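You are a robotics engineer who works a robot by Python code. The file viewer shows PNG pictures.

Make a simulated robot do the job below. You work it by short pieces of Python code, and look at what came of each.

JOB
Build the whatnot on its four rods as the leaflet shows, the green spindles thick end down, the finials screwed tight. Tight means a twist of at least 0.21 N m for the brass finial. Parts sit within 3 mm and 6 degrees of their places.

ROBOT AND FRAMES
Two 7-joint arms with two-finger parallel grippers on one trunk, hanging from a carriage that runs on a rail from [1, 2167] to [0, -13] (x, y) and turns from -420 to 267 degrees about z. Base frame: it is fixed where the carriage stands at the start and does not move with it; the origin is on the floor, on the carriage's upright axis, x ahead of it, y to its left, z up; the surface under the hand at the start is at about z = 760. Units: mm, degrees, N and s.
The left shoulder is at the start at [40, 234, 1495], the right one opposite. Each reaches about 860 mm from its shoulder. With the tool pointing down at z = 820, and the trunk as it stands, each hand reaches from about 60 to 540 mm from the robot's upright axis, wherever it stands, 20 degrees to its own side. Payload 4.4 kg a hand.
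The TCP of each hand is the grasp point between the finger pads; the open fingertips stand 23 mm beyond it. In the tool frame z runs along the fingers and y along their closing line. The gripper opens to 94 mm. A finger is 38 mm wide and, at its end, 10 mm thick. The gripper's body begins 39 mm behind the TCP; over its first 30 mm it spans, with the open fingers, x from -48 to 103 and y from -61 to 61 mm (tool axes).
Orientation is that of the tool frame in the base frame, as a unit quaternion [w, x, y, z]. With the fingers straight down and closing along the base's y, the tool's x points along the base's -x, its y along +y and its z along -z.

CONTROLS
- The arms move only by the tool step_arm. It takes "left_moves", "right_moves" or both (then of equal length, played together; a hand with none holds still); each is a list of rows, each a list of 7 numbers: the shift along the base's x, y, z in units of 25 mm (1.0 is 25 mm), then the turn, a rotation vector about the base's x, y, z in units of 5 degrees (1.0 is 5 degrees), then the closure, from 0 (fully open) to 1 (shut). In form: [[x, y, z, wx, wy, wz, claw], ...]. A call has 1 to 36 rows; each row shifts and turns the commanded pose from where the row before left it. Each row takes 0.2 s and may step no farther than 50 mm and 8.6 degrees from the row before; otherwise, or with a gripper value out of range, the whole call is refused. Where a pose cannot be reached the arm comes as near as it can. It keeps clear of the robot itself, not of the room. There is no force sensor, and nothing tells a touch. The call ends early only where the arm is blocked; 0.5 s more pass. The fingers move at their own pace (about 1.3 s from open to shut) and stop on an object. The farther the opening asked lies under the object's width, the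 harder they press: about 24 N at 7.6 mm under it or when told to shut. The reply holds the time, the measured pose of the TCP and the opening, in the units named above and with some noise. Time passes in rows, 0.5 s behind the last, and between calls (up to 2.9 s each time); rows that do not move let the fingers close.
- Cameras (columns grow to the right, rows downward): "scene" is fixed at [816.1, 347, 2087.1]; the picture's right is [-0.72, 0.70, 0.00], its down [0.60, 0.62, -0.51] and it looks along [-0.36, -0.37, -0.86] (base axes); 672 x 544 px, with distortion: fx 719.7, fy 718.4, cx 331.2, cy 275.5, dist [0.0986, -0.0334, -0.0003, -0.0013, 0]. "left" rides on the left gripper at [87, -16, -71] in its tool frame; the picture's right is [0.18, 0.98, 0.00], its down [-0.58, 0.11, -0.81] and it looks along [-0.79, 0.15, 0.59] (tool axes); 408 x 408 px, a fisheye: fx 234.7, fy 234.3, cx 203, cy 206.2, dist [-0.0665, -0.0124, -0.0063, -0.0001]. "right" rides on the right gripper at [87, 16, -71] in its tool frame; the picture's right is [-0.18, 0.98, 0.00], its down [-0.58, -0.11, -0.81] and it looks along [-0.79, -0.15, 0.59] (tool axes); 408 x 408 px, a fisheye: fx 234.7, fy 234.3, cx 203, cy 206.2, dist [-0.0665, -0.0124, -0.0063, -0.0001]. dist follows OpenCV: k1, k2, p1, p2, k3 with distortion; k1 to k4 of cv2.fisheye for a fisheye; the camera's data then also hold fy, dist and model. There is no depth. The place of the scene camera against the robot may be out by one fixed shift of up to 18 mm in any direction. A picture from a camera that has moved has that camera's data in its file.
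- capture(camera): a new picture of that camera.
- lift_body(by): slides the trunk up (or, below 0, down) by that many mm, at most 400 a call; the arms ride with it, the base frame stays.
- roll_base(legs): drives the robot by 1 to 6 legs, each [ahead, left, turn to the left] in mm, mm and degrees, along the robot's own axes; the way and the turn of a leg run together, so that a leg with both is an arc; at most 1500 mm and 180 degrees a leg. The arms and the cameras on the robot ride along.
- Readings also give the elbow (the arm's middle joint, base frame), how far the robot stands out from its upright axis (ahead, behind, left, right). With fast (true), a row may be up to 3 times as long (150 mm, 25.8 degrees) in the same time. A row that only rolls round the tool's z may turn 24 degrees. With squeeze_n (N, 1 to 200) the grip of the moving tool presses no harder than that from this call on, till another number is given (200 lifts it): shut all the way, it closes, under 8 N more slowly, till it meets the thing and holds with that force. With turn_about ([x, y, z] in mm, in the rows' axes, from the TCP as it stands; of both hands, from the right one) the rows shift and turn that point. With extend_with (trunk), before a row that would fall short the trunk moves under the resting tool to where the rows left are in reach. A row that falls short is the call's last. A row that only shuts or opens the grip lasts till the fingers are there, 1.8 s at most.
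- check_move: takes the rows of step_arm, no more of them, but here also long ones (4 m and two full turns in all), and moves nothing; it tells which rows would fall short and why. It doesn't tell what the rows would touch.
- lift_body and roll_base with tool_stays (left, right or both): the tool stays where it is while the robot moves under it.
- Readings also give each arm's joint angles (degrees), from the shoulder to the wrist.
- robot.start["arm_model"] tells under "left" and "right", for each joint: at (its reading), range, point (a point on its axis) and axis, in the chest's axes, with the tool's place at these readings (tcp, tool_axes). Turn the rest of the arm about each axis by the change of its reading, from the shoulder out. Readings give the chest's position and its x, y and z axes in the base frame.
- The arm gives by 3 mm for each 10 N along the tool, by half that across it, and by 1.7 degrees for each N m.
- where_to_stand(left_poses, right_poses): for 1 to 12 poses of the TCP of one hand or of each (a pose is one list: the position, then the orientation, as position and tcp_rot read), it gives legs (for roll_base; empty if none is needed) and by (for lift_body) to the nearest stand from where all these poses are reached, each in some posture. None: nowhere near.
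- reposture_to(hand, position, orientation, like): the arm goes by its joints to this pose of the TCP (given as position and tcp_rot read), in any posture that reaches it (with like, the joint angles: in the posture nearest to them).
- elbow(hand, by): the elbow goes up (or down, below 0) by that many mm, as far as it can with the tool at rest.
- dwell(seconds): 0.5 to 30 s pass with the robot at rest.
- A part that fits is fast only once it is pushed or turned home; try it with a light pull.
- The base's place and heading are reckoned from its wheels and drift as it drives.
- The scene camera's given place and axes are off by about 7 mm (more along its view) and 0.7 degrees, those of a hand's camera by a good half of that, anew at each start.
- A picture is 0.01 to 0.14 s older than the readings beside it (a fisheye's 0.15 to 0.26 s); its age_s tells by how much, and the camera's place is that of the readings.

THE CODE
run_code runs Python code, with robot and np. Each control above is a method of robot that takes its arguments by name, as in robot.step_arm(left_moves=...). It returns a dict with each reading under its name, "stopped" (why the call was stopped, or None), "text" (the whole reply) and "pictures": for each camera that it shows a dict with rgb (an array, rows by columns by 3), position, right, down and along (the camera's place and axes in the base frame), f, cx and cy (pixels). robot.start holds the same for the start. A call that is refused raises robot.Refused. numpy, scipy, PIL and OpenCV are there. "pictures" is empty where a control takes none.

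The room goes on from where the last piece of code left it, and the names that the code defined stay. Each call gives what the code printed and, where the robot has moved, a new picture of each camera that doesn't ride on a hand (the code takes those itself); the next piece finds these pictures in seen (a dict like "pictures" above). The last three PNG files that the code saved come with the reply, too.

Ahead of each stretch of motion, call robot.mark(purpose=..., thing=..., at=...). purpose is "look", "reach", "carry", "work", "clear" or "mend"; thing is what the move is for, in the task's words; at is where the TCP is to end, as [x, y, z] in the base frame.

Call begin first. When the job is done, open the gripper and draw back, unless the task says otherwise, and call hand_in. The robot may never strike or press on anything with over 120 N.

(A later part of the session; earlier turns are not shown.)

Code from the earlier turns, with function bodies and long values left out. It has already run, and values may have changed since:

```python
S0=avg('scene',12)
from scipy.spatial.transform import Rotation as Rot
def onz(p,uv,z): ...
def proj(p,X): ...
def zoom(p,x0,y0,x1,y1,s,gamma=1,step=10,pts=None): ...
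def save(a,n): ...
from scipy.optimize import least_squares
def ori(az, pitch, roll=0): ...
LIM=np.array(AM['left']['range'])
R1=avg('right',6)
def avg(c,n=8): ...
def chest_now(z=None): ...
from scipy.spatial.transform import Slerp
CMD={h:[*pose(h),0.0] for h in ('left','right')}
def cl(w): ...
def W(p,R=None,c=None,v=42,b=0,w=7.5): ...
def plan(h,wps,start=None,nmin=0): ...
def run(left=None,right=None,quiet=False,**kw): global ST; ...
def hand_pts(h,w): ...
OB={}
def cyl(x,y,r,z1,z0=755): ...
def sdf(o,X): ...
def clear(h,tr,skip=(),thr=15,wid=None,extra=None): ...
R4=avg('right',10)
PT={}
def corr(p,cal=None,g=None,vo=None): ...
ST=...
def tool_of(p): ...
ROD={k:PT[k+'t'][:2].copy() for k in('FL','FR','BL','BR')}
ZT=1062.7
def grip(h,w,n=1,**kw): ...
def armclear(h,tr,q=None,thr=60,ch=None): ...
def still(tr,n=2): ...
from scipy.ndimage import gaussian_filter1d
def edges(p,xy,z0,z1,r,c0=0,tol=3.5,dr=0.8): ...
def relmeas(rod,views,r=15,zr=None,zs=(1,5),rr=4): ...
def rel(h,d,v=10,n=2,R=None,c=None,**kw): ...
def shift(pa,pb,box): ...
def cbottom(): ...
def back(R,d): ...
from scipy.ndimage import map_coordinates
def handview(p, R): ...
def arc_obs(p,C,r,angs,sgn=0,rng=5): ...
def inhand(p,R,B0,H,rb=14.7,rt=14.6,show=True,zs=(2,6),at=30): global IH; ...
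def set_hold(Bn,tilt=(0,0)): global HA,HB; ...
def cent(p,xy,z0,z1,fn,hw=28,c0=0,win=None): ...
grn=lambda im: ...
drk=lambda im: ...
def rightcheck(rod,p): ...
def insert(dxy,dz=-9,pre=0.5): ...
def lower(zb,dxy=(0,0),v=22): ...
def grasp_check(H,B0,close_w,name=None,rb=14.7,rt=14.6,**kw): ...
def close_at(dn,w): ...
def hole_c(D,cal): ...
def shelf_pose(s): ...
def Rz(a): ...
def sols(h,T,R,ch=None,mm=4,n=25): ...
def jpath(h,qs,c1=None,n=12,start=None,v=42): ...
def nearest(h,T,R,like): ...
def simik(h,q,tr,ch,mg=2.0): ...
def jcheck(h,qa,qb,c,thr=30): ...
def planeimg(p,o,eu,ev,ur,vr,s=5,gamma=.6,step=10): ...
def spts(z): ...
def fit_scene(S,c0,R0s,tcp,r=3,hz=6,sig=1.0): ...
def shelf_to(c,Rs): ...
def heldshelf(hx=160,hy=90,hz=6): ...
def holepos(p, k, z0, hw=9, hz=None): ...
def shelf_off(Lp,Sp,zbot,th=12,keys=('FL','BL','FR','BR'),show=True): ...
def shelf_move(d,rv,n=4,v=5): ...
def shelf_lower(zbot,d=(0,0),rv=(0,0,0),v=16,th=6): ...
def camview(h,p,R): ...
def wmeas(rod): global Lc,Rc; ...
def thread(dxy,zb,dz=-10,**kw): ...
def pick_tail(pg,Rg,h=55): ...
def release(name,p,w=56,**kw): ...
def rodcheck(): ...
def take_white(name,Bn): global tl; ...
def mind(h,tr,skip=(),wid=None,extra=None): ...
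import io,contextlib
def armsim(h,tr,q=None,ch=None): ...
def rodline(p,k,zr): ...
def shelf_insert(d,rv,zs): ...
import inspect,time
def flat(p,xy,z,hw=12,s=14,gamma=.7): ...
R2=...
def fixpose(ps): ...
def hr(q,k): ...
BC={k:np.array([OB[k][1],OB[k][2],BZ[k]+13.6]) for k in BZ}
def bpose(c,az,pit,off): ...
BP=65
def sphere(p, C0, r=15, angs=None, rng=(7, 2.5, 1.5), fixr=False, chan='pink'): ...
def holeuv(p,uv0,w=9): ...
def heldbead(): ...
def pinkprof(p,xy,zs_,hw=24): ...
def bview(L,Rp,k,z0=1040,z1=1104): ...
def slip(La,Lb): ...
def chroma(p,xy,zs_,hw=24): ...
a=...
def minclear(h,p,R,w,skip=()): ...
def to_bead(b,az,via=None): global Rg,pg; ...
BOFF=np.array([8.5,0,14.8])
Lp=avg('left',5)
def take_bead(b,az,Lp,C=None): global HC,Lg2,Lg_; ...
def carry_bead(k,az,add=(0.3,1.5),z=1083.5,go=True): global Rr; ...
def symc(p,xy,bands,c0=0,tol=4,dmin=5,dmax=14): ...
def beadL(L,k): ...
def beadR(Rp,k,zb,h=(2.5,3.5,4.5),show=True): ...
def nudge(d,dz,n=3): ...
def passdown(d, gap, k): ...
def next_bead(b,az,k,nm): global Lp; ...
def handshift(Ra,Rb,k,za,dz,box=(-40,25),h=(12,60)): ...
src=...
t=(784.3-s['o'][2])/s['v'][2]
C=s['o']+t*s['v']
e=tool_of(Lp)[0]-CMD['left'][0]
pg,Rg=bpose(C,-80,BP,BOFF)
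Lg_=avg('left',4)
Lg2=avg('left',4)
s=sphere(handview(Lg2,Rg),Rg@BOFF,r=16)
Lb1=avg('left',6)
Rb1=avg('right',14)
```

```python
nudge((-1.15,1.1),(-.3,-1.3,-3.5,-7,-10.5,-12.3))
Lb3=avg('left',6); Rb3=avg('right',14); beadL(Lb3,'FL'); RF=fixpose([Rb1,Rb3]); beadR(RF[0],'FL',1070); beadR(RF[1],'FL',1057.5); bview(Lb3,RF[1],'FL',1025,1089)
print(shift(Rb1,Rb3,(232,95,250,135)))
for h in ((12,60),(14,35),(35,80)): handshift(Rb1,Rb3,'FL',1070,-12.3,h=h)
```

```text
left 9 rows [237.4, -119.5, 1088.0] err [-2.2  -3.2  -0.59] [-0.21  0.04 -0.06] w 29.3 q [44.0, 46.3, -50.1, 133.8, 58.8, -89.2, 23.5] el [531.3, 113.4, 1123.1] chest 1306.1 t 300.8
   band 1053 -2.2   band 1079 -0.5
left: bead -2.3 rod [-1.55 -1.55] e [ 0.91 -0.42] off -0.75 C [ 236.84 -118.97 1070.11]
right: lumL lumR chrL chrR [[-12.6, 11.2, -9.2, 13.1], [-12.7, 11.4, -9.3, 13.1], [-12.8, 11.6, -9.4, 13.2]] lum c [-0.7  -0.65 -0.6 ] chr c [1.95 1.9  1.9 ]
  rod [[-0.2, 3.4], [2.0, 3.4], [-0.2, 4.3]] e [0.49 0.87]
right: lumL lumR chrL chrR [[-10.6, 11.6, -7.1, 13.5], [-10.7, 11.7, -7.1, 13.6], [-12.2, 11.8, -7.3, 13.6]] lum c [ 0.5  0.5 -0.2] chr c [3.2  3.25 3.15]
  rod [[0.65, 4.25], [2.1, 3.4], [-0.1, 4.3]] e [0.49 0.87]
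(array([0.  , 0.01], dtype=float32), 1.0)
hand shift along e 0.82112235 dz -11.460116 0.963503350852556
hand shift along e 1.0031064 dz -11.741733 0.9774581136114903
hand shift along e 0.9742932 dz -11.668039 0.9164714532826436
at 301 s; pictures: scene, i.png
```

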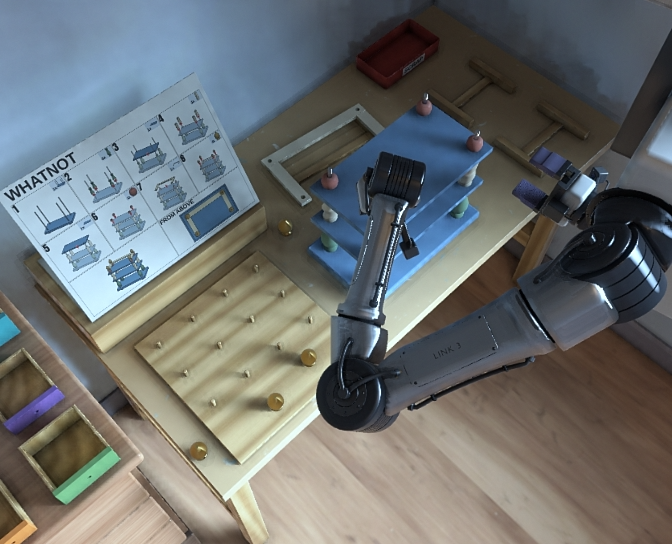

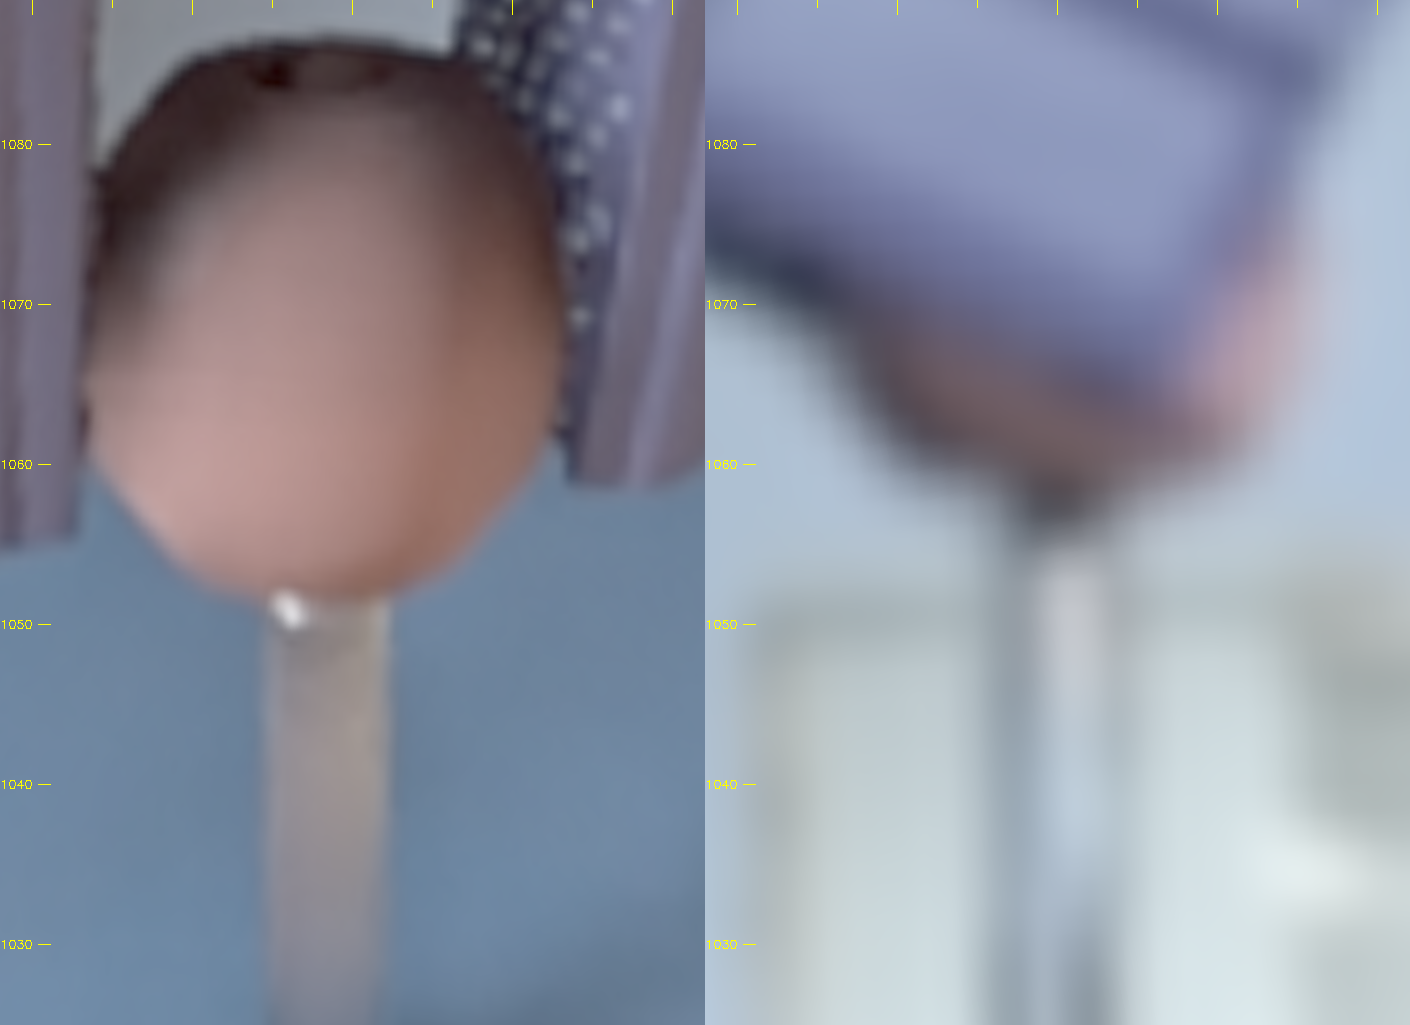

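```python
ok=passdown((.25,-.6),3.6,'FL')
Lb4=avg('left',4); Rb4=avg('right',8); bview(Lb4,Rb4,'FL',1005,1069)
```

```text
left 6 rows [239.0, -119.0, 1078.8] err [-0.62 -2.54 -0.09] [-0.16  0.   -0.  ] w 29.3 q [43.0, 46.4, -50.7, 133.4, 57.6, -88.2, 23.0] el [529.4, 115.0, 1117.5] chest 1306.1 t 302.2
went -9.200000000000045 of -8.1
left 7 rows [237.1, -119.0, 1045.1] err [-0.77 -2.1  -0.63] [-0.23  0.05  0.04] w 29.3 q [39.3, 46.6, -52.6, 131.6, 53.2, -84.4, 21.3] el [529.0, 130.6, 1105.5] chest 1306.1 t 303.8
at 304 s; pictures: scene, i.png
```

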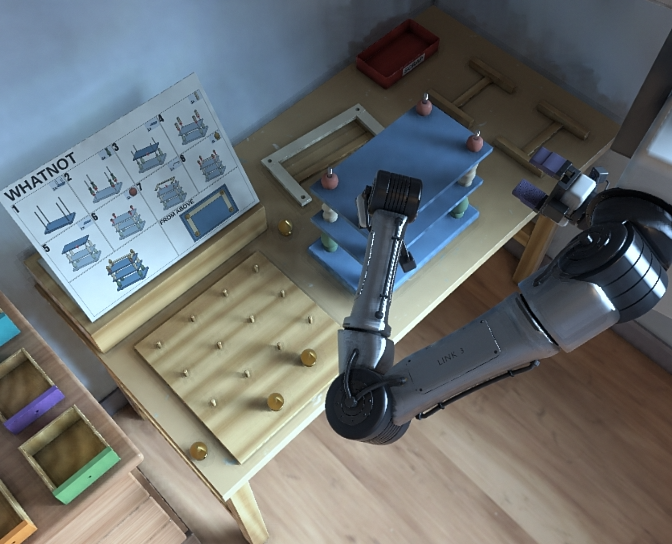

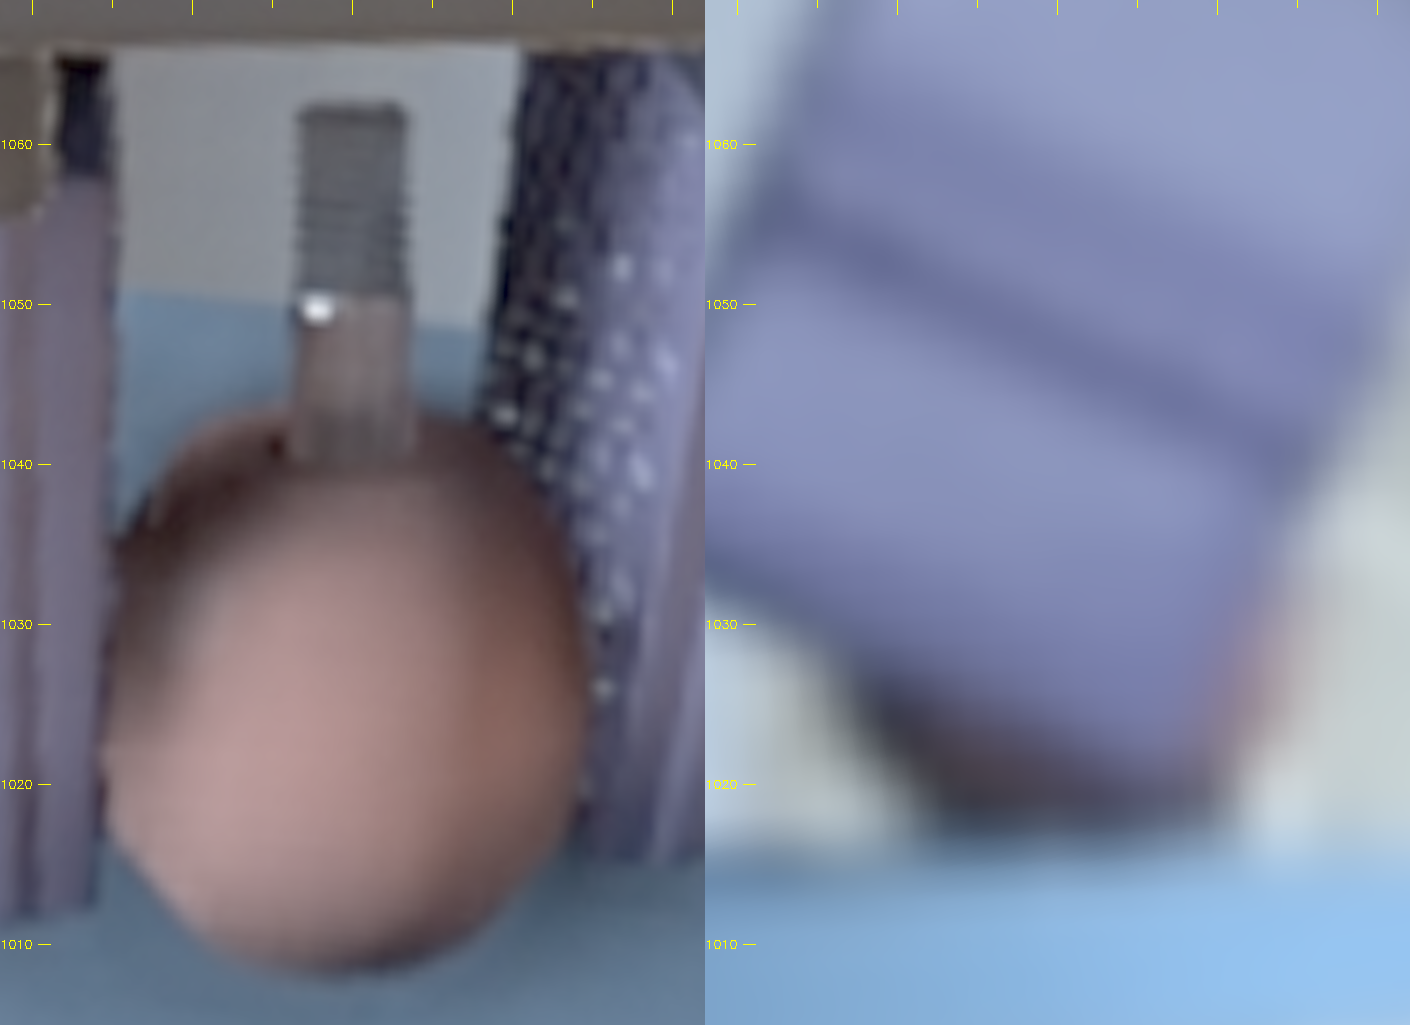

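```python
for nm in ('R0','R1','R2','R4'):
    q=corr(globals()[nm]); print(nm,proj(q,np.array([PT['ga_fr'],PT['ga_br'],PT['ga_fl']])).round())
a=[planeimg(p_,(0,0,792.5),(1,0,0),(0,1,0),(230,-140),(-550,-320),s=3.5,step=20) for p_ in (R1,S0)]
save(np.vstack(a),'a.png')
save(np.hstack([zoom(R2,0,0,408,260,2,.7),zoom(R4,0,0,408,260,2,.7)]),'b.png')
```

```text
R0 [[173. -25.]
 [114. -13.]
 [173. -16.]]
R1 [[209. 190.]
 [166. 390.]
 [209.  -4.]]
Traceback (most recent call last):
  File "code157", line 2, in <module>
    q=corr(globals()[nm]); print(nm,proj(q,np.array([PT['ga_fr'],PT['ga_br'],PT['ga_fl']])).round())
  File "code18", line 39, in corr
    d=CAL[p['cam']] if cal is None else cal
          ~^^^^^^^
IndexError: only integers, slices (`:`), ellipsis (`...`), numpy.newaxis (`None`) and integer or boolean arrays are valid indices
at 304 s; pictures: none, as the robot has not moved
```

```python
a=[planeimg(p_,(0,0,792.5),(1,0,0),(0,1,0),(230,-140),(-550,-320),s=3.5,step=20) for p_ in (R1,S0)]
save(np.vstack(a),'a.png')
save(np.hstack([zoom(R1,0,0,408,260,2,.7),zoom(R4,0,0,408,260,2,.7)]),'b.png')
for nm,v in list(globals().items()):
    if isinstance(v,dict) and 'rgb' in v and v.get('cam') in ('left','right'):
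        q=corr(v); X=np.array([-77,-423,785.]); uv=proj(q,X[None])[0]
        if 0<uv[1]<230 and np.hypot(uv[0]-203,uv[1]-206)<225 and (X-q['position'])@q['along']>0: print(nm,q['position'].round(),uv.round(),end='; ')
```

```text
R4 [-321. -117. 1053.] [154.  80.]; R5 [-321. -117. 1052.] [154.  80.]; Lc [ 320.  -31. 1127.] [224.  23.]; Rc [-152.  116.  918.] [313.  16.]; Rd [-322. -117. 1053.] [153.  81.]; Le [ 300. -149.  873.] [127.  88.]; Re [-322. -117. 1053.] [153.  81.]; Lh [367. -92. 820.] [100. 115.]; Lr [ 31. -14. 871.] [265. 104.]; Lc3 [  33.  -13. 1135.] [274.   6.]; Lc4 [ 322.  -34. 1134.] [223.  22.]; R6 [-421.   89.  812.] [207. 131.]; R7 [-421.    9.  807.] [212. 149.]; R8 [-421.    9.  805.] [210. 149.]; R12 [-152.  116.  918.] [313.  16.]; RREF [-152.  116.  918.] [313.  16.]; R13 [-420. -148.  811.] [226. 197.]; R14 [-417. -205.  810.] [231. 220.]; Lb1 [ 289.  -23. 1128.] [153. 115.]; Lb2 [  62.  -49. 1124.] [309.  91.]; Lb3 [ 285.  -21. 1116.] [154. 118.]; Lb4 [ 286.  -20. 1073.] [151. 132.]; Lb5 [  64. -179. 1113.] [274.  60.]; Lb6 [  67. -178. 1076.] [275.  72.]; Lb7 [  66. -179. 1071.] [275.  74.]; L [  64. -179. 1113.] [274.  60.];
at 304 s; pictures: a.png, b.png
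```

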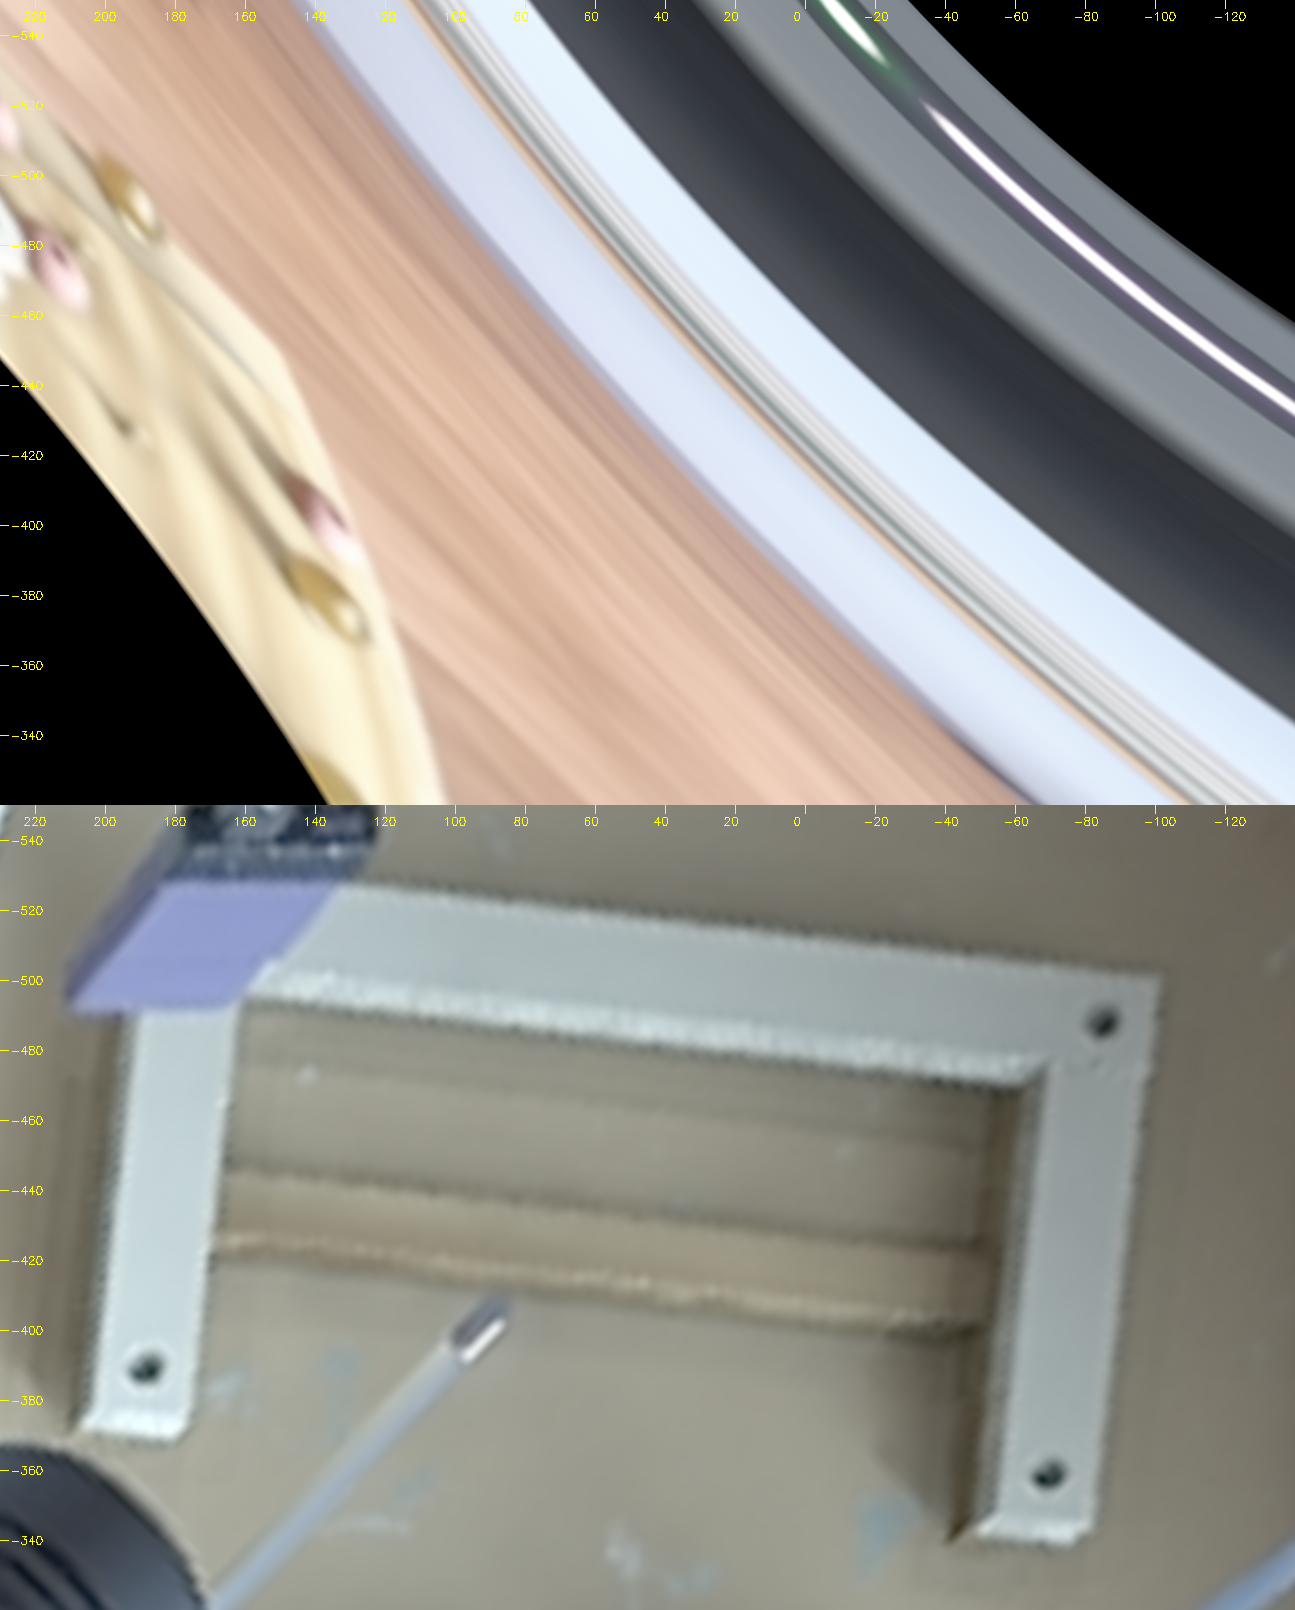

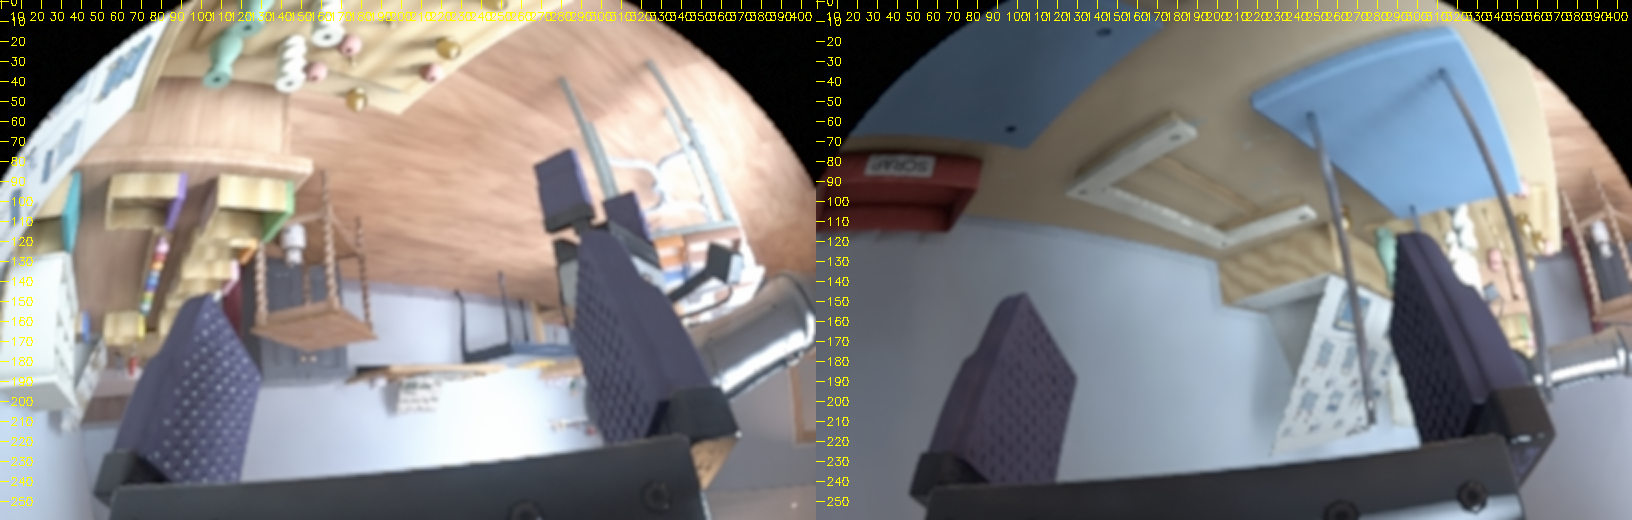

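```python
OB['bFL']=cyl(*ROD['FL'],16,1043,1014); OB.pop('rhand',None)
GH={k:PT['ga_'+k.lower()] for k in ROD}
gy=np.degrees(np.arctan2(*(GH['FL']+GH['BL']-GH['FR']-GH['BR'])[1::-1])); gc=sum(GH.values())/4; print(gy,gc)
gm=(GH['FR']+GH['BR'])/2
p0,R0r,c0=CMD['right']
for pit in (70,78):
 for roll in (0,180):
    Rg=ori(-90+gy,pit,roll); low=23*np.sin(np.radians(pit))+19*np.cos(np.radians(pit)); pg=np.array([gm[0],gm[1],776+low]); pg[:2]-=(Rg[:2,2]*12)
    Rm_=(Slerp([0,1],Rot.from_matrix([R0r,Rg]))(.55)).as_matrix()
    tr=plan('right',[W([-150,-150,1030],Rm_,cl(70),b=90),W([-130,-385,900],Rg,cl(52),b=50),W(pg+[0,0,45],v=24,b=10),W(pg,v=12)])
    Q,E,mg,sh=armsim('right',tr); print(pit,roll,len(tr),'q',Q[-1].round(),'mg',mg.round(),'elx',E[:,0].min().round(),E[-1].round(),sh); clear('right',tr,thr=25,skip=('gal',)); armclear('right',tr,thr=40)
    Rp=Rz(-gy)@Rg; pp=np.array([*((ROD['FR']+ROD['BR'])/2),0])+Rz(-gy)@(pg-[gm[0],gm[1],782.5])+[0,0,1068]
    tr2=plan('right',[W(pg+[0,0,40],v=15,b=15),W([pg[0],pg[1],pp[2]+15],b=50),W(pp+[0,0,12],Rp,b=10),W(pp-[0,0,26])],start=tr[-1])
    Q2,E,mg,sh=armsim('right',tr2,q=list(Q[-1])); print('    place q',Q2[-1].round(),'mg',mg.round(),'elx',E[:,0].min().round(),E[-1].round(),sh); clear('right',tr2,thr=22,skip=('gal',))
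```

```text
-6.611688213589469 [  51.54 -438.19  792.48]
70 0 23 q [  68.   20. -115.   55.   66.  -43. -105.] mg [55. 43. 30.  2. 71. 19. 67.] elx -496.0 [-250. -180. 1158.] True
clear: {('table', 'fing'): (16.0, 22)}
  short 2 [  5.  -2. -10.]
  short 3 [  9.  -5. -21.]
  short 4 [ 10. -11. -29.]
  short 5 [  9. -17. -32.]
  short 6 [  7. -20. -29.]
  short 7 [  4. -17. -19.]
  short 8 [ 1. -3. -3.]
arm: {('wall', 'elb'): (-16, 8), ('wall', 'up'): (-1, 8), ('wall', 'fore'): (12, 8), ('shelf2', 'fore'): (35, 22)} margins [55. 43. 30.  2. 71. 19. 67.] end q [  68.   20. -115.   55.   66.  -43. -105.] elbow [-250. -180. 1158.]
    place q [  96.   32. -114.  129.   62.  -79.  -65.] mg [70. 44. 32. 14. 89. 36. 67.] elx -353.0 [-319. -198. 1327.] False
clear: {('BR', 'fing'): (12.6, 12), ('shelf2', 'fing'): (20.5, 16)}
70 180 24 q [ 34.   7. -22.  55.   6. -69.  35.] mg [ 55.  30.  74.   2.  69.   5. 137.] elx -387.0 [-203.  -71. 1013.] True
clear: {('shelf2', 'fing'): (6.7, 4), ('shelf2', 'rail'): (16.5, 6), ('shelf2', 'palm'): (21.0, 7), ('shelf1', 'cam'): (-0.5, 17), ('gBR', 'cam'): (16.7, 17), ('wBR', 'cam'): (21.5, 17), ('table', 'fing'): (16.0, 23)}
  short 5 [ 1. -1. -2.]
  short 6 [ 2. -2. -3.]
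arm: {('shelf2', 'fore'): (15, 19), ('wBR', 'fore'): (34, 23), ('bBR', 'fore'): (39, 19), ('shelf1', 'fore'): (36, 23)} margins [ 55.  30.  74.   2.  69.   5. 137.] end q [ 34.   7. -22.  55.   6. -69.  35.] elbow [-203.  -71. 1013.]
    place q [  54.   32.  -68.  129.   46. -111.   92.] mg [100.  30.  79.  14. 113.   2.  80.] elx -333.0 [-333. -143. 1122.] False
clear: {('gBR', 'cam'): (20.6, 0), ('shelf1', 'cam'): (6.3, 3), ('shelf2', 'cam'): (6.3, 5), ('BR', 'fing'): (12.6, 12), ('shelf2', 'fing'): (20.5, 16)}
78 0 23 q [  68.   17. -116.   47.   83.  -46. -120.] mg [55. 40. 28.  2. 71. 19. 52.] elx -501.0 [-233. -180. 1157.] True
clear: {('table', 'fing'): (16.0, 22)}
  short 2 [  6.  -2. -12.]
  short 3 [ 10.  -6. -24.]
  short 4 [ 11. -13. -32.]
  short 5 [ 10. -20. -35.]
  short 6 [  7. -23. -31.]
  short 7 [  4. -19. -20.]
  short 8 [ 1. -4. -3.]
arm: {('wall', 'elb'): (-21, 8), ('wall', 'up'): (-6, 8), ('wall', 'fore'): (7, 8)} margins [55. 40. 28.  2. 71. 19. 52.] end q [  68.   17. -116.   47.   83.  -46. -120.] elbow [-233. -180. 1157.]
    place q [  99.   31. -117.  125.   72.  -71.  -70.] mg [67. 41. 30. 18. 77. 43. 53.] elx -346.0 [-318. -196. 1347.] False
clear: {('BR', 'fing'): (12.9, 12), ('shelf2', 'fing'): (20.5, 16)}
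78 180 25 q [ 38.   4. -16.  47.   7. -73.  29.] mg [ 54.  27.  74.   2.  69.   2. 143.] elx -376.0 [-183.  -87. 1029.] True
clear: {('shelf2', 'fing'): (8.1, 4), ('shelf2', 'rail'): (16.4, 7), ('shelf2', 'palm'): (21.3, 7), ('shelf1', 'cam'): (7.4, 18), ('wBR', 'cam'): (24.7, 18), ('gBR', 'cam'): (24.9, 19), ('table', 'fing'): (16.0, 24)}
  short 5 [ 2. -1. -3.]
  short 6 [ 3. -2. -4.]
  short 7 [ 2. -2. -2.]
arm: {('shelf2', 'fore'): (19, 21), ('wBR', 'fore'): (38, 24)} margins [ 54.  27.  74.   2.  69.   2. 143.] end q [ 38.   4. -16.  47.   7. -73.  29.] elbow [-183.  -87. 1029.]
    place q [  54.   32.  -64.  125.   54. -111.   90.] mg [103.  27.  83.  18. 105.   2.  81.] elx -331.0 [-331. -142. 1119.] False
clear: {('shelf1', 'cam'): (13.1, 2), ('shelf2', 'cam'): (13.1, 5), ('BR', 'fing'): (12.9, 12), ('shelf2', 'fing'): (20.5, 16)}
at 304 s; pictures: none, as the robot has not moved
```

```python
def gate(h,tr,skip=(),extra=None,q=None,ch=None):
    m=(1e9,)
    for p,R,c in tr:
        hp=hand_pts(h,round(94*(1-c))); hp.update(extra or {})
        for k,Pn in hp.items():
            X=Pn[::2]@R.T+p
            for n,o in OB.items():
                if n in skip or (n,k) in skip or n.startswith('peg') and h=='right': continue
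                d=sdf(o,X).min()
                if d<m[0]: m=(round(float(d)),n,k)
    with contextlib.redirect_stdout(io.StringIO()) as f: o=simik(h,q or ST[h+'_joint angles'],tr,ch or chest_now())
    a_=(1e9,)
    for q_,pts in o:
        for nm,a,b,r in (('fore',pts[3],pts[5],42),('elb',pts[3],pts[3],70),('up',pts[1],pts[3],55)):
            X=a+np.linspace(0,1,15)[:,None]*(b-a)
            for n,ob_ in OB.items():
                d=sdf(ob_,X).min()-r
                if d<a_[0]: a_=(round(float(d)),n,nm)
    Q=np.array([a[0] for a in o]); mg=np.minimum(Q-LIM[:,0],LIM[:,1]-Q).min(0)
    return dict(n=len(tr),hand=m,arm=a_,mg=mg.round().astype(int).tolist(),short='short' in f.getvalue(),q=Q[-1].round(1).tolist(),el=o[-1][1][3].round().tolist())
GP=72
Rg=ori(-90+gy,GP,0); low=23*np.sin(np.radians(GP))+19*np.cos(np.radians(GP)); pg=np.array([gm[0],gm[1],776+low]); pg[:2]-=(Rg[:2,2]*12)
sl=Slerp([0,1],Rot.from_matrix([R0r,Rg]))
for w1,f1 in (([-100,-60,990],.05),([-90,-70,960],.1),([-110,-90,1000],.15)):
  for w2,f2 in (([-130,-270,900],.45),([-125,-300,900],.6),([-125,-300,950],.5)):
    tr=plan('right',[W(w1,sl(f1).as_matrix(),cl(70),b=60),W(w2,sl(f2).as_matrix(),cl(60),b=70),W(pg+[-8,0,75],Rg,cl(50),b=25),W(pg+[0,0,42],v=20)])
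    print(w1,w2,gate('right',tr,skip=('gal',)))
```

```text
[-100, -60, 990] [-130, -270, 900] {'n': 20, 'hand': (18, 'shelf2', 'wrist'), 'arm': (8, 'wall', 'elb'), 'mg': [55, 48, 55, 9, 69, 37, 60], 'short': False, 'q': [61.9, 25.5, -91.9, 61.7, 55.0, -57.9, -112.5], 'el': [-285.0, -166.0, 1140.0]}
[-100, -60, 990] [-125, -300, 900] {'n': 20, 'hand': (19, 'shelf2', 'wrist'), 'arm': (7, 'wall', 'elb'), 'mg': [55, 48, 59, 9, 69, 37, 58], 'short': False, 'q': [60.3, 25.5, -88.4, 61.7, 53.0, -59.3, -113.7], 'el': [-286.0, -162.0, 1133.0]}
[-100, -60, 990] [-125, -300, 950] {'n': 20, 'hand': (22, 'shelf2', 'fing'), 'arm': (5, 'wall', 'elb'), 'mg': [55, 48, 59, 9, 69, 37, 58], 'short': False, 'q': [60.1, 25.5, -88.0, 61.7, 52.8, -59.5, -113.8], 'el': [-286.0, -162.0, 1132.0]}
[-90, -70, 960] [-130, -270, 900] {'n': 19, 'hand': (7, 'shelf2', 'fing'), 'arm': (13, 'wall', 'elb'), 'mg': [55, 48, 55, 9, 70, 37, 59], 'short': False, 'q': [61.8, 25.5, -91.6, 61.7, 54.9, -58.0, -112.6], 'el': [-286.0, -166.0, 1139.0]}
[-90, -70, 960] [-125, -300, 900] {'n': 19, 'hand': (6, 'shelf2', 'fing'), 'arm': (13, 'wall', 'elb'), 'mg': [55, 48, 59, 9, 69, 37, 58], 'short': False, 'q': [60.2, 25.5, -88.2, 61.7, 52.9, -59.4, -113.7], 'el': [-286.0, -162.0, 1132.0]}
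[-90, -70, 960] [-125, -300, 950] {'n': 19, 'hand': (7, 'shelf2', 'fing'), 'arm': (9, 'wall', 'elb'), 'mg': [55, 48, 59, 9, 70, 37, 58], 'short': False, 'q': [60.0, 25.4, -87.8, 61.7, 52.6, -59.6, -113.9], 'el': [-286.0, -162.0, 1131.0]}
[-110, -90, 1000] [-130, -270, 900] {'n': 19, 'hand': (18, 'shelf2', 'wrist'), 'arm': (2, 'wall', 'elb'), 'mg': [55, 48, 56, 6, 71, 38, 59], 'short': False, 'q': [61.3, 25.5, -90.5, 61.7, 54.2, -58.5, -112.9], 'el': [-286.0, -165.0, 1137.0]}
[-110, -90, 1000] [-125, -300, 900] {'n': 19, 'hand': (18, 'shelf2', 'wrist'), 'arm': (1, 'wall', 'elb'), 'mg': [55, 48, 60, 6, 70, 38, 58], 'short': False, 'q': [59.5, 25.4, -86.8, 61.7, 52.0, -60.0, -114.2], 'el': [-287.0, -160.0, 1129.0]}
[-110, -90, 1000] [-125, -300, 950] {'n': 19, 'hand': (25, 'shelf2', 'fing'), 'arm': (1, 'wall', 'elb'), 'mg': [55, 48, 60, 6, 71, 38, 58], 'short': False, 'q': [59.4, 25.4, -86.6, 61.7, 51.9, -60.0, -114.3], 'el': [-287.0, -160.0, 1129.0]}
at 304 s; pictures: none, as the robot has not moved
```

```python
rng_=np.random.default_rng(1)
def mk(v):
    return plan('right',[W(v[0:3],ori(*v[3:6]),cl(70),b=60),W(v[6:9],ori(*v[9:12]),cl(60),b=70),W(pg+[-8,0,75],Rg,cl(50),b=25),W(pg+[0,0,42],v=20)])
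def cost(v):
    try: g=gate('right',mk(v),skip=('gal','rods'))
    except Exception as ex: return 1e9,None
    return g['n']+max(0,32-g['hand'][0])*1.0+max(0,48-g['arm'][0])*.7+max(0,6-min(g['mg']))*2+100*g['short'],g
best_=np.array([-100,-60,990,-85,5,85,-125,-300,920,-92,35,50.]); bc,bg=cost(best_); sg=np.array([25,35,35,15,12,20]*2)
t0=time.time(); it=0
while time.time()-t0<100:
    v=best_+sg*rng_.normal(size=12)*(rng_.random(12)<.4); c_,g=cost(v); it+=1
    if c_<bc: best_,bc,bg=v,c_,g
print(it,bc,best_.round(),bg)
```

```text
173 32.3 [-134.  -78.  919.  -99.   31.  107. -148. -292.  920.  -67.   59.  116.] {'n': 26, 'hand': (35, 'shelf2', 'wrist'), 'arm': (39, 'shelf2', 'fore'), 'mg': [53, 47, 74, 9, 70, 29, 52], 'short': False, 'q': [52.1, 24.1, -71.0, 61.7, 42.7, -65.7, -120.2], 'el': [-284.0, -141.0, 1097.0]}
at 304 s; pictures: none, as the robot has not moved
```

```python
for v in ([-125,-75,935,-90,25,90,-148,-290,915,-85,58,85],[-125,-75,925,-95,28,90,-150,-290,905,-80,58,70],[-125,-75,925,-100,28,90,-150,-300,905,-85,58,60],[-120,-70,915,-105,25,90,-150,-280,890,-90,50,65],[-120,-70,915,-105,25,90,-145,-280,890,-100,50,55]):
    tr=mk(np.array(v,float)); g=gate('right',tr,skip=('gal',)); Q,E,mg,sh=armsim('right',tr); print(v,g,E[:,0].min().round())
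```

```text
[-125, -75, 935, -90, 25, 90, -148, -290, 915, -85, 58, 85] {'n': 23, 'hand': (26, 'shelf2', 'wrist'), 'arm': (35, 'shelf2', 'fore'), 'mg': [54, 47, 74, 7, 71, 34, 51], 'short': False, 'q': [50.9, 23.7, -68.4, 61.7, 41.1, -66.6, -121.3], 'el': [-283.0, -138.0, 1091.0]} -443.0
[-125, -75, 925, -95, 28, 90, -150, -290, 905, -80, 58, 70] {'n': 21, 'hand': (26, 'shelf2', 'wrist'), 'arm': (34, 'wall', 'elb'), 'mg': [54, 47, 74, 8, 71, 31, 51], 'short': False, 'q': [51.0, 23.7, -68.6, 61.7, 41.3, -66.5, -121.2], 'el': [-283.0, -138.0, 1092.0]} -446.0
[-125, -75, 925, -100, 28, 90, -150, -300, 905, -85, 58, 60] {'n': 22, 'hand': (24, 'shelf2', 'wrist'), 'arm': (34, 'shelf2', 'fore'), 'mg': [53, 46, 74, 9, 70, 28, 50], 'short': False, 'q': [49.7, 23.2, -65.7, 61.7, 39.4, -67.5, -122.4], 'el': [-281.0, -134.0, 1086.0]} -434.0
[-120, -70, 915, -105, 25, 90, -150, -280, 890, -90, 50, 65] {'n': 22, 'hand': (13, 'shelf2', 'wrist'), 'arm': (26, 'shelf2', 'fore'), 'mg': [53, 46, 74, 9, 70, 27, 50], 'short': False, 'q': [49.7, 23.2, -65.8, 61.7, 39.5, -67.5, -122.4], 'el': [-281.0, -134.0, 1086.0]} -421.0
[-120, -70, 915, -105, 25, 90, -145, -280, 890, -100, 50, 55] {'n': 22, 'hand': (5, 'shelf2', 'wrist'), 'arm': (17, 'shelf2', 'fore'), 'mg': [53, 45, 74, 9, 70, 27, 48], 'short': False, 'q': [47.9, 22.4, -61.7, 61.7, 37.0, -68.8, -124.2], 'el': [-278.0, -129.0, 1078.0]} -403.0
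at 304 s; pictures: none, as the robot has not moved
```

```python
p,R,c=CMD['left']
pL,RL=np.array([226,-196,1134.]),ori(-178,66,180)
trL=plan('left',[W(p+[0,0,28],v=18,b=10),W(p+[2,-4,75],b=30,c=cl(50)),W(pL,RL,cl(84))],start=(p,R,cl(44)))
print(gate('left',trL[1:]))
trR=mk(np.array([-128,-75,925,-100,28,90,-156,-300,905,-85,58,60.])); g=gate('right',trR,skip=('gal',)); print(g)
print(gate('right',trR+plan('right',[W(pg,v=12)],start=trR[-1]),skip=('gal','table')))
cam=camview('left',pL,RL); print(cam['position'],proj(cam,np.array([[*ROD[k],1065] for k in ROD])))
assert not g['short'] and g['arm'][0]>25 and g['hand'][0]>20
robot.mark(purpose='clear',thing='pink bead',at=list(pL)); grip('left',44,quiet=True)
run(left=trL)
robot.mark(purpose='reach',thing='gallery',at=list(pg))
run(right=still(trR,2))
Rg1=avg('right',6); LO=avg('left',10)
save(zoom(Rg1,0,0,408,260,3,.7,pts=proj(corr(Rg1),np.array(list(GH.values())))),'a.png'); save(zoom(LO,0,0,408,260,3,.7,pts=proj(corr(LO),np.array([[*ROD[k],ZT] for k in ROD]))),'b.png')
```

```text
{'n': 10, 'hand': (5, 'bFL', 'fing'), 'arm': (127, 'FL', 'fore'), 'mg': [108, 60, 95, 10, 78, 20, 136], 'short': False, 'q': [59.0, 36.7, -52.1, 108.8, 86.2, -94.8, -36.4], 'el': [496.0, 31.0, 1160.0]}
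{'n': 22, 'hand': (25, 'shelf2', 'wrist'), 'arm': (36, 'shelf2', 'fore'), 'mg': [53, 46, 74, 8, 70, 28, 50], 'short': False, 'q': [49.8, 23.3, -66.0, 61.7, 39.7, -67.4, -122.3], 'el': [-281.0, -135.0, 1087.0]}
{'n': 27, 'hand': (25, 'shelf2', 'wrist'), 'arm': (35, 'shelf2', 'fore'), 'mg': [53, 43, 74, 8, 70, 28, 48], 'short': False, 'q': [48.4, 19.7, -66.7, 52.9, 38.9, -61.2, -124.4], 'el': [-259.0, -129.0, 1075.0]}
[ 333.74 -175.02 1164.72] [[ 90.63  62.81]
 [125.38 184.54]
 [296.73  97.86]
 [206.11 195.05]]
left 11 rows [226.5, -198.2, 1133.6] err [-1.08 -2.6   0.01] [ 0.04  0.48 -0.02] w 87.5 q [59.3, 36.8, -52.4, 108.4, 86.8, -94.2, -36.6] el [496.3, 30.1, 1162.8] chest 1306.0 t 307.5
right 24 rows [-78.1, -419.0, 845.9] err [-1.06  1.37  0.89] [-0.09  0.17  0.23] w 49.8 q [49.9, 23.6, -66.3, 62.1, 39.8, -67.6, -122.3] el [-282.6, -132.7, 1085.0] chest 1305.1 t 312.6
at 313 s; pictures: scene, a.png, b.png
```

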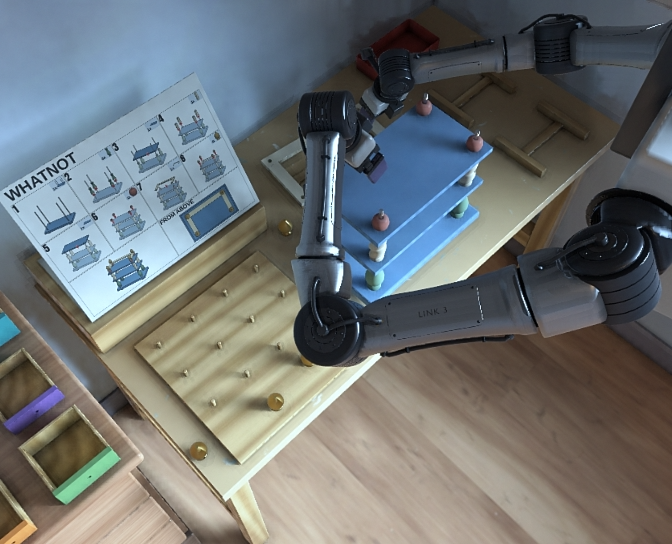

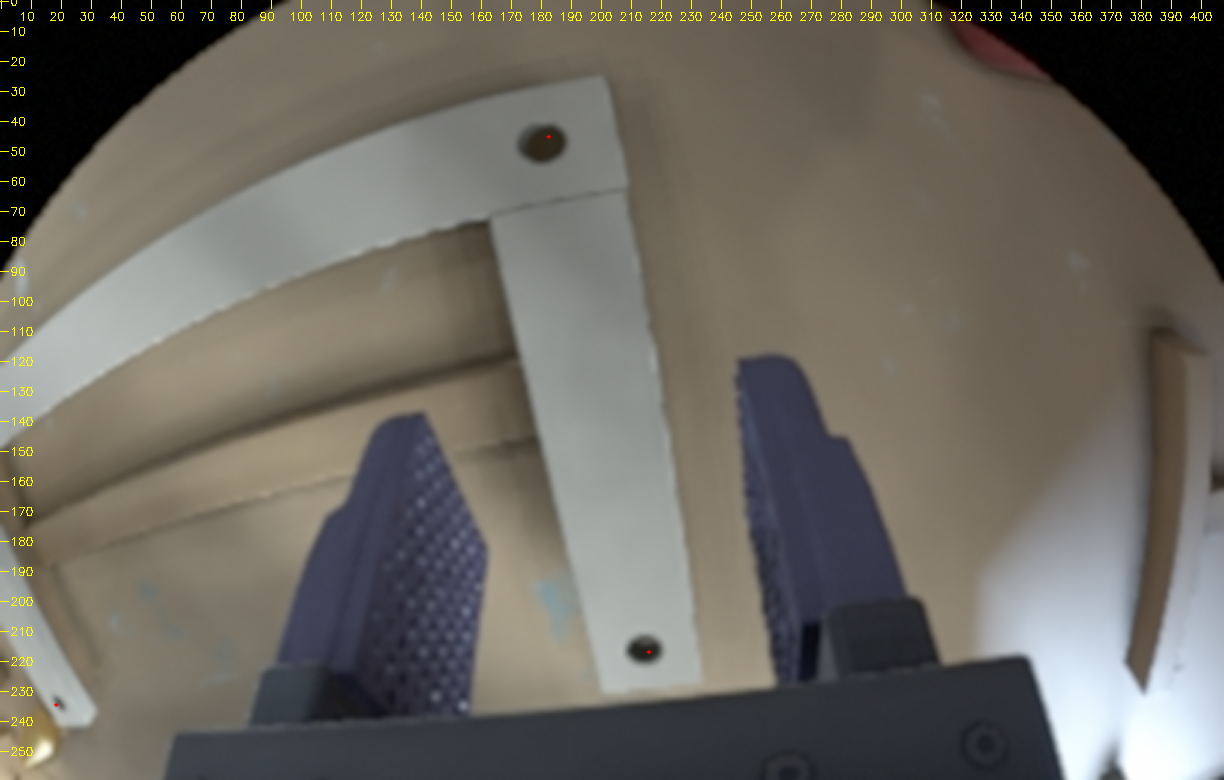

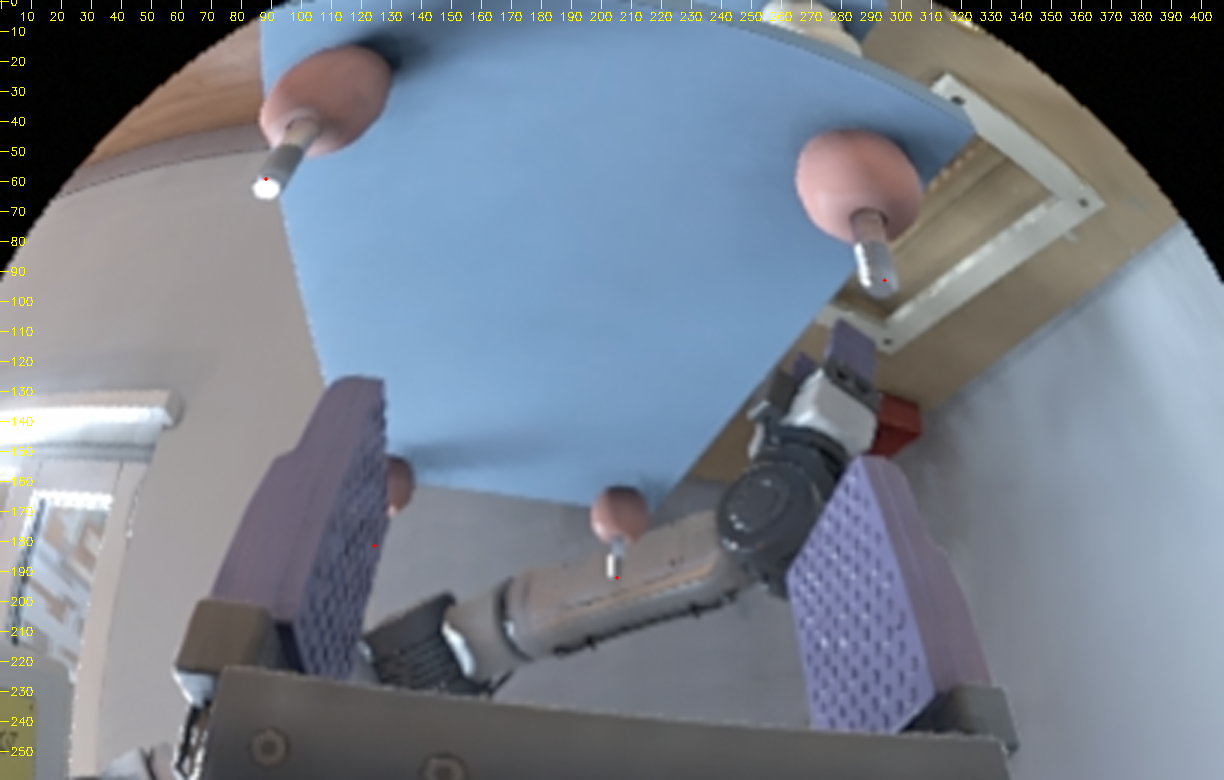

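```python
def circfit(p,C,r,angs=np.arange(0,360,12),n=(0,0,1.),rng=(4,1.5),sign=1):
    # fit a level circle (centre xy and radius) to the brightness step; sign=+1: brighter outside
    q=corr(p); C=np.array(C,float); a=np.radians(angs); u=np.c_[np.cos(a),np.sin(a),0*a]; im=np.asarray(p['rgb'],np.float32).mean(2)
    for g_ in rng:
        ss=np.arange(-g_-1.5,g_+1.51,.05); ss=ss[r+ss>.3]; X=C+(r+ss)[None,:,None]*u[:,None]; uv=proj(q,X.reshape(-1,3)).reshape(len(a),-1,2)
        pr=map_coordinates(im,[uv[...,1],uv[...,0]],order=3,mode='nearest'); g=gaussian_filter1d(np.sqrt(np.clip(pr,1,None)),5,axis=1,order=1); g=g*sign if sign else np.abs(g); g[:,np.abs(ss)>g_]=-1
        j=g.argmax(1); Pp=X[np.arange(len(a)),j]; U=uv[np.arange(len(a)),j]
        s=least_squares(lambda x:np.hypot(Pp[:,0]-x[0],Pp[:,1]-x[1])-x[2],[C[0],C[1],r],loss='cauchy',f_scale=.15); C[:2]=s.x[:2]; r=s.x[2]
    return C,r,U
q=corr(Rg1); Hs={}
for k,uv in (('BR',(180.2,47.3)),('FR',(214.7,216.2))):
    C,r_,U=circfit(Rg1,onz(q,uv,792.5),4.8,rng=(2,1)); Hs[k]=C; print(k,C,r_)
Hs['FL']=onz(q,(19,234.3),792.5); print(Hs['FL'],np.linalg.norm(Hs['BR']-Hs['FR']),np.linalg.norm(Hs['FL']-Hs['FR']))
d=Hs['FR']-Hs['BR']; gy2=np.degrees(np.arctan2(-d[0],d[1])); gm2=(Hs['FR']+Hs['BR'])/2; t,Rt=tool_of(Rg1); e=t-CMD['right'][0]; print(gy2,gm2,gm,e)
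```

```text
BR [ -83.31 -486.97  792.5 ] 4.657745806326708
FR [ -68.91 -359.92  792.5 ] 4.150977558268156
[ 185.93 -388.54  792.5 ] 127.859163672417 256.4369761920322
-6.46728299167766 [ -76.11 -423.44  792.5 ] [ -77.42 -423.24  792.48] [-1.06  1.37  0.89]
at 313 s; pictures: none, as the robot has not moved
```

```python
pgc=pg+[2.2,-1.4,-1.5]
run(right=still(plan('right',[W(pgc+[0,0,20],v=16,b=8),W(pgc,v=9)]),1))
Rg2=avg('right',5)
def inplane(p,h,R,z,ur,vr,s=6):
    hv=handview(p,R); return planeimg(hv,(0,0,z),(1,0,0),(0,1,0),ur,vr,s=s)
RG0=ori(-90,GP,0)
hv=handview(Rg2,RG0); q=corr(hv); zt=792.5-tool_of(Rg2)[0][2]; print(zt,tool_of(Rg2)[0])
save(inplane(Rg2,'right',RG0,zt,(60,-45),(-100,50),s=7),'a.png'); save(zoom(Rg2,0,0,408,260,3,.7),'b.png')
```

```text
right 6 rows [-75.6, -422.1, 803.7] err [0.06 0.88 1.71] [-0.01  0.08  0.16] w 49.8 q [48.6, 19.3, -66.8, 52.1, 39.1, -61.0, -124.8] el [-256.1, -129.7, 1074.5] chest 1305.1 t 314.0
-11.454511120191569 [ -74.74 -420.07  803.95]
at 314 s; pictures: scene, a.png, b.png
```

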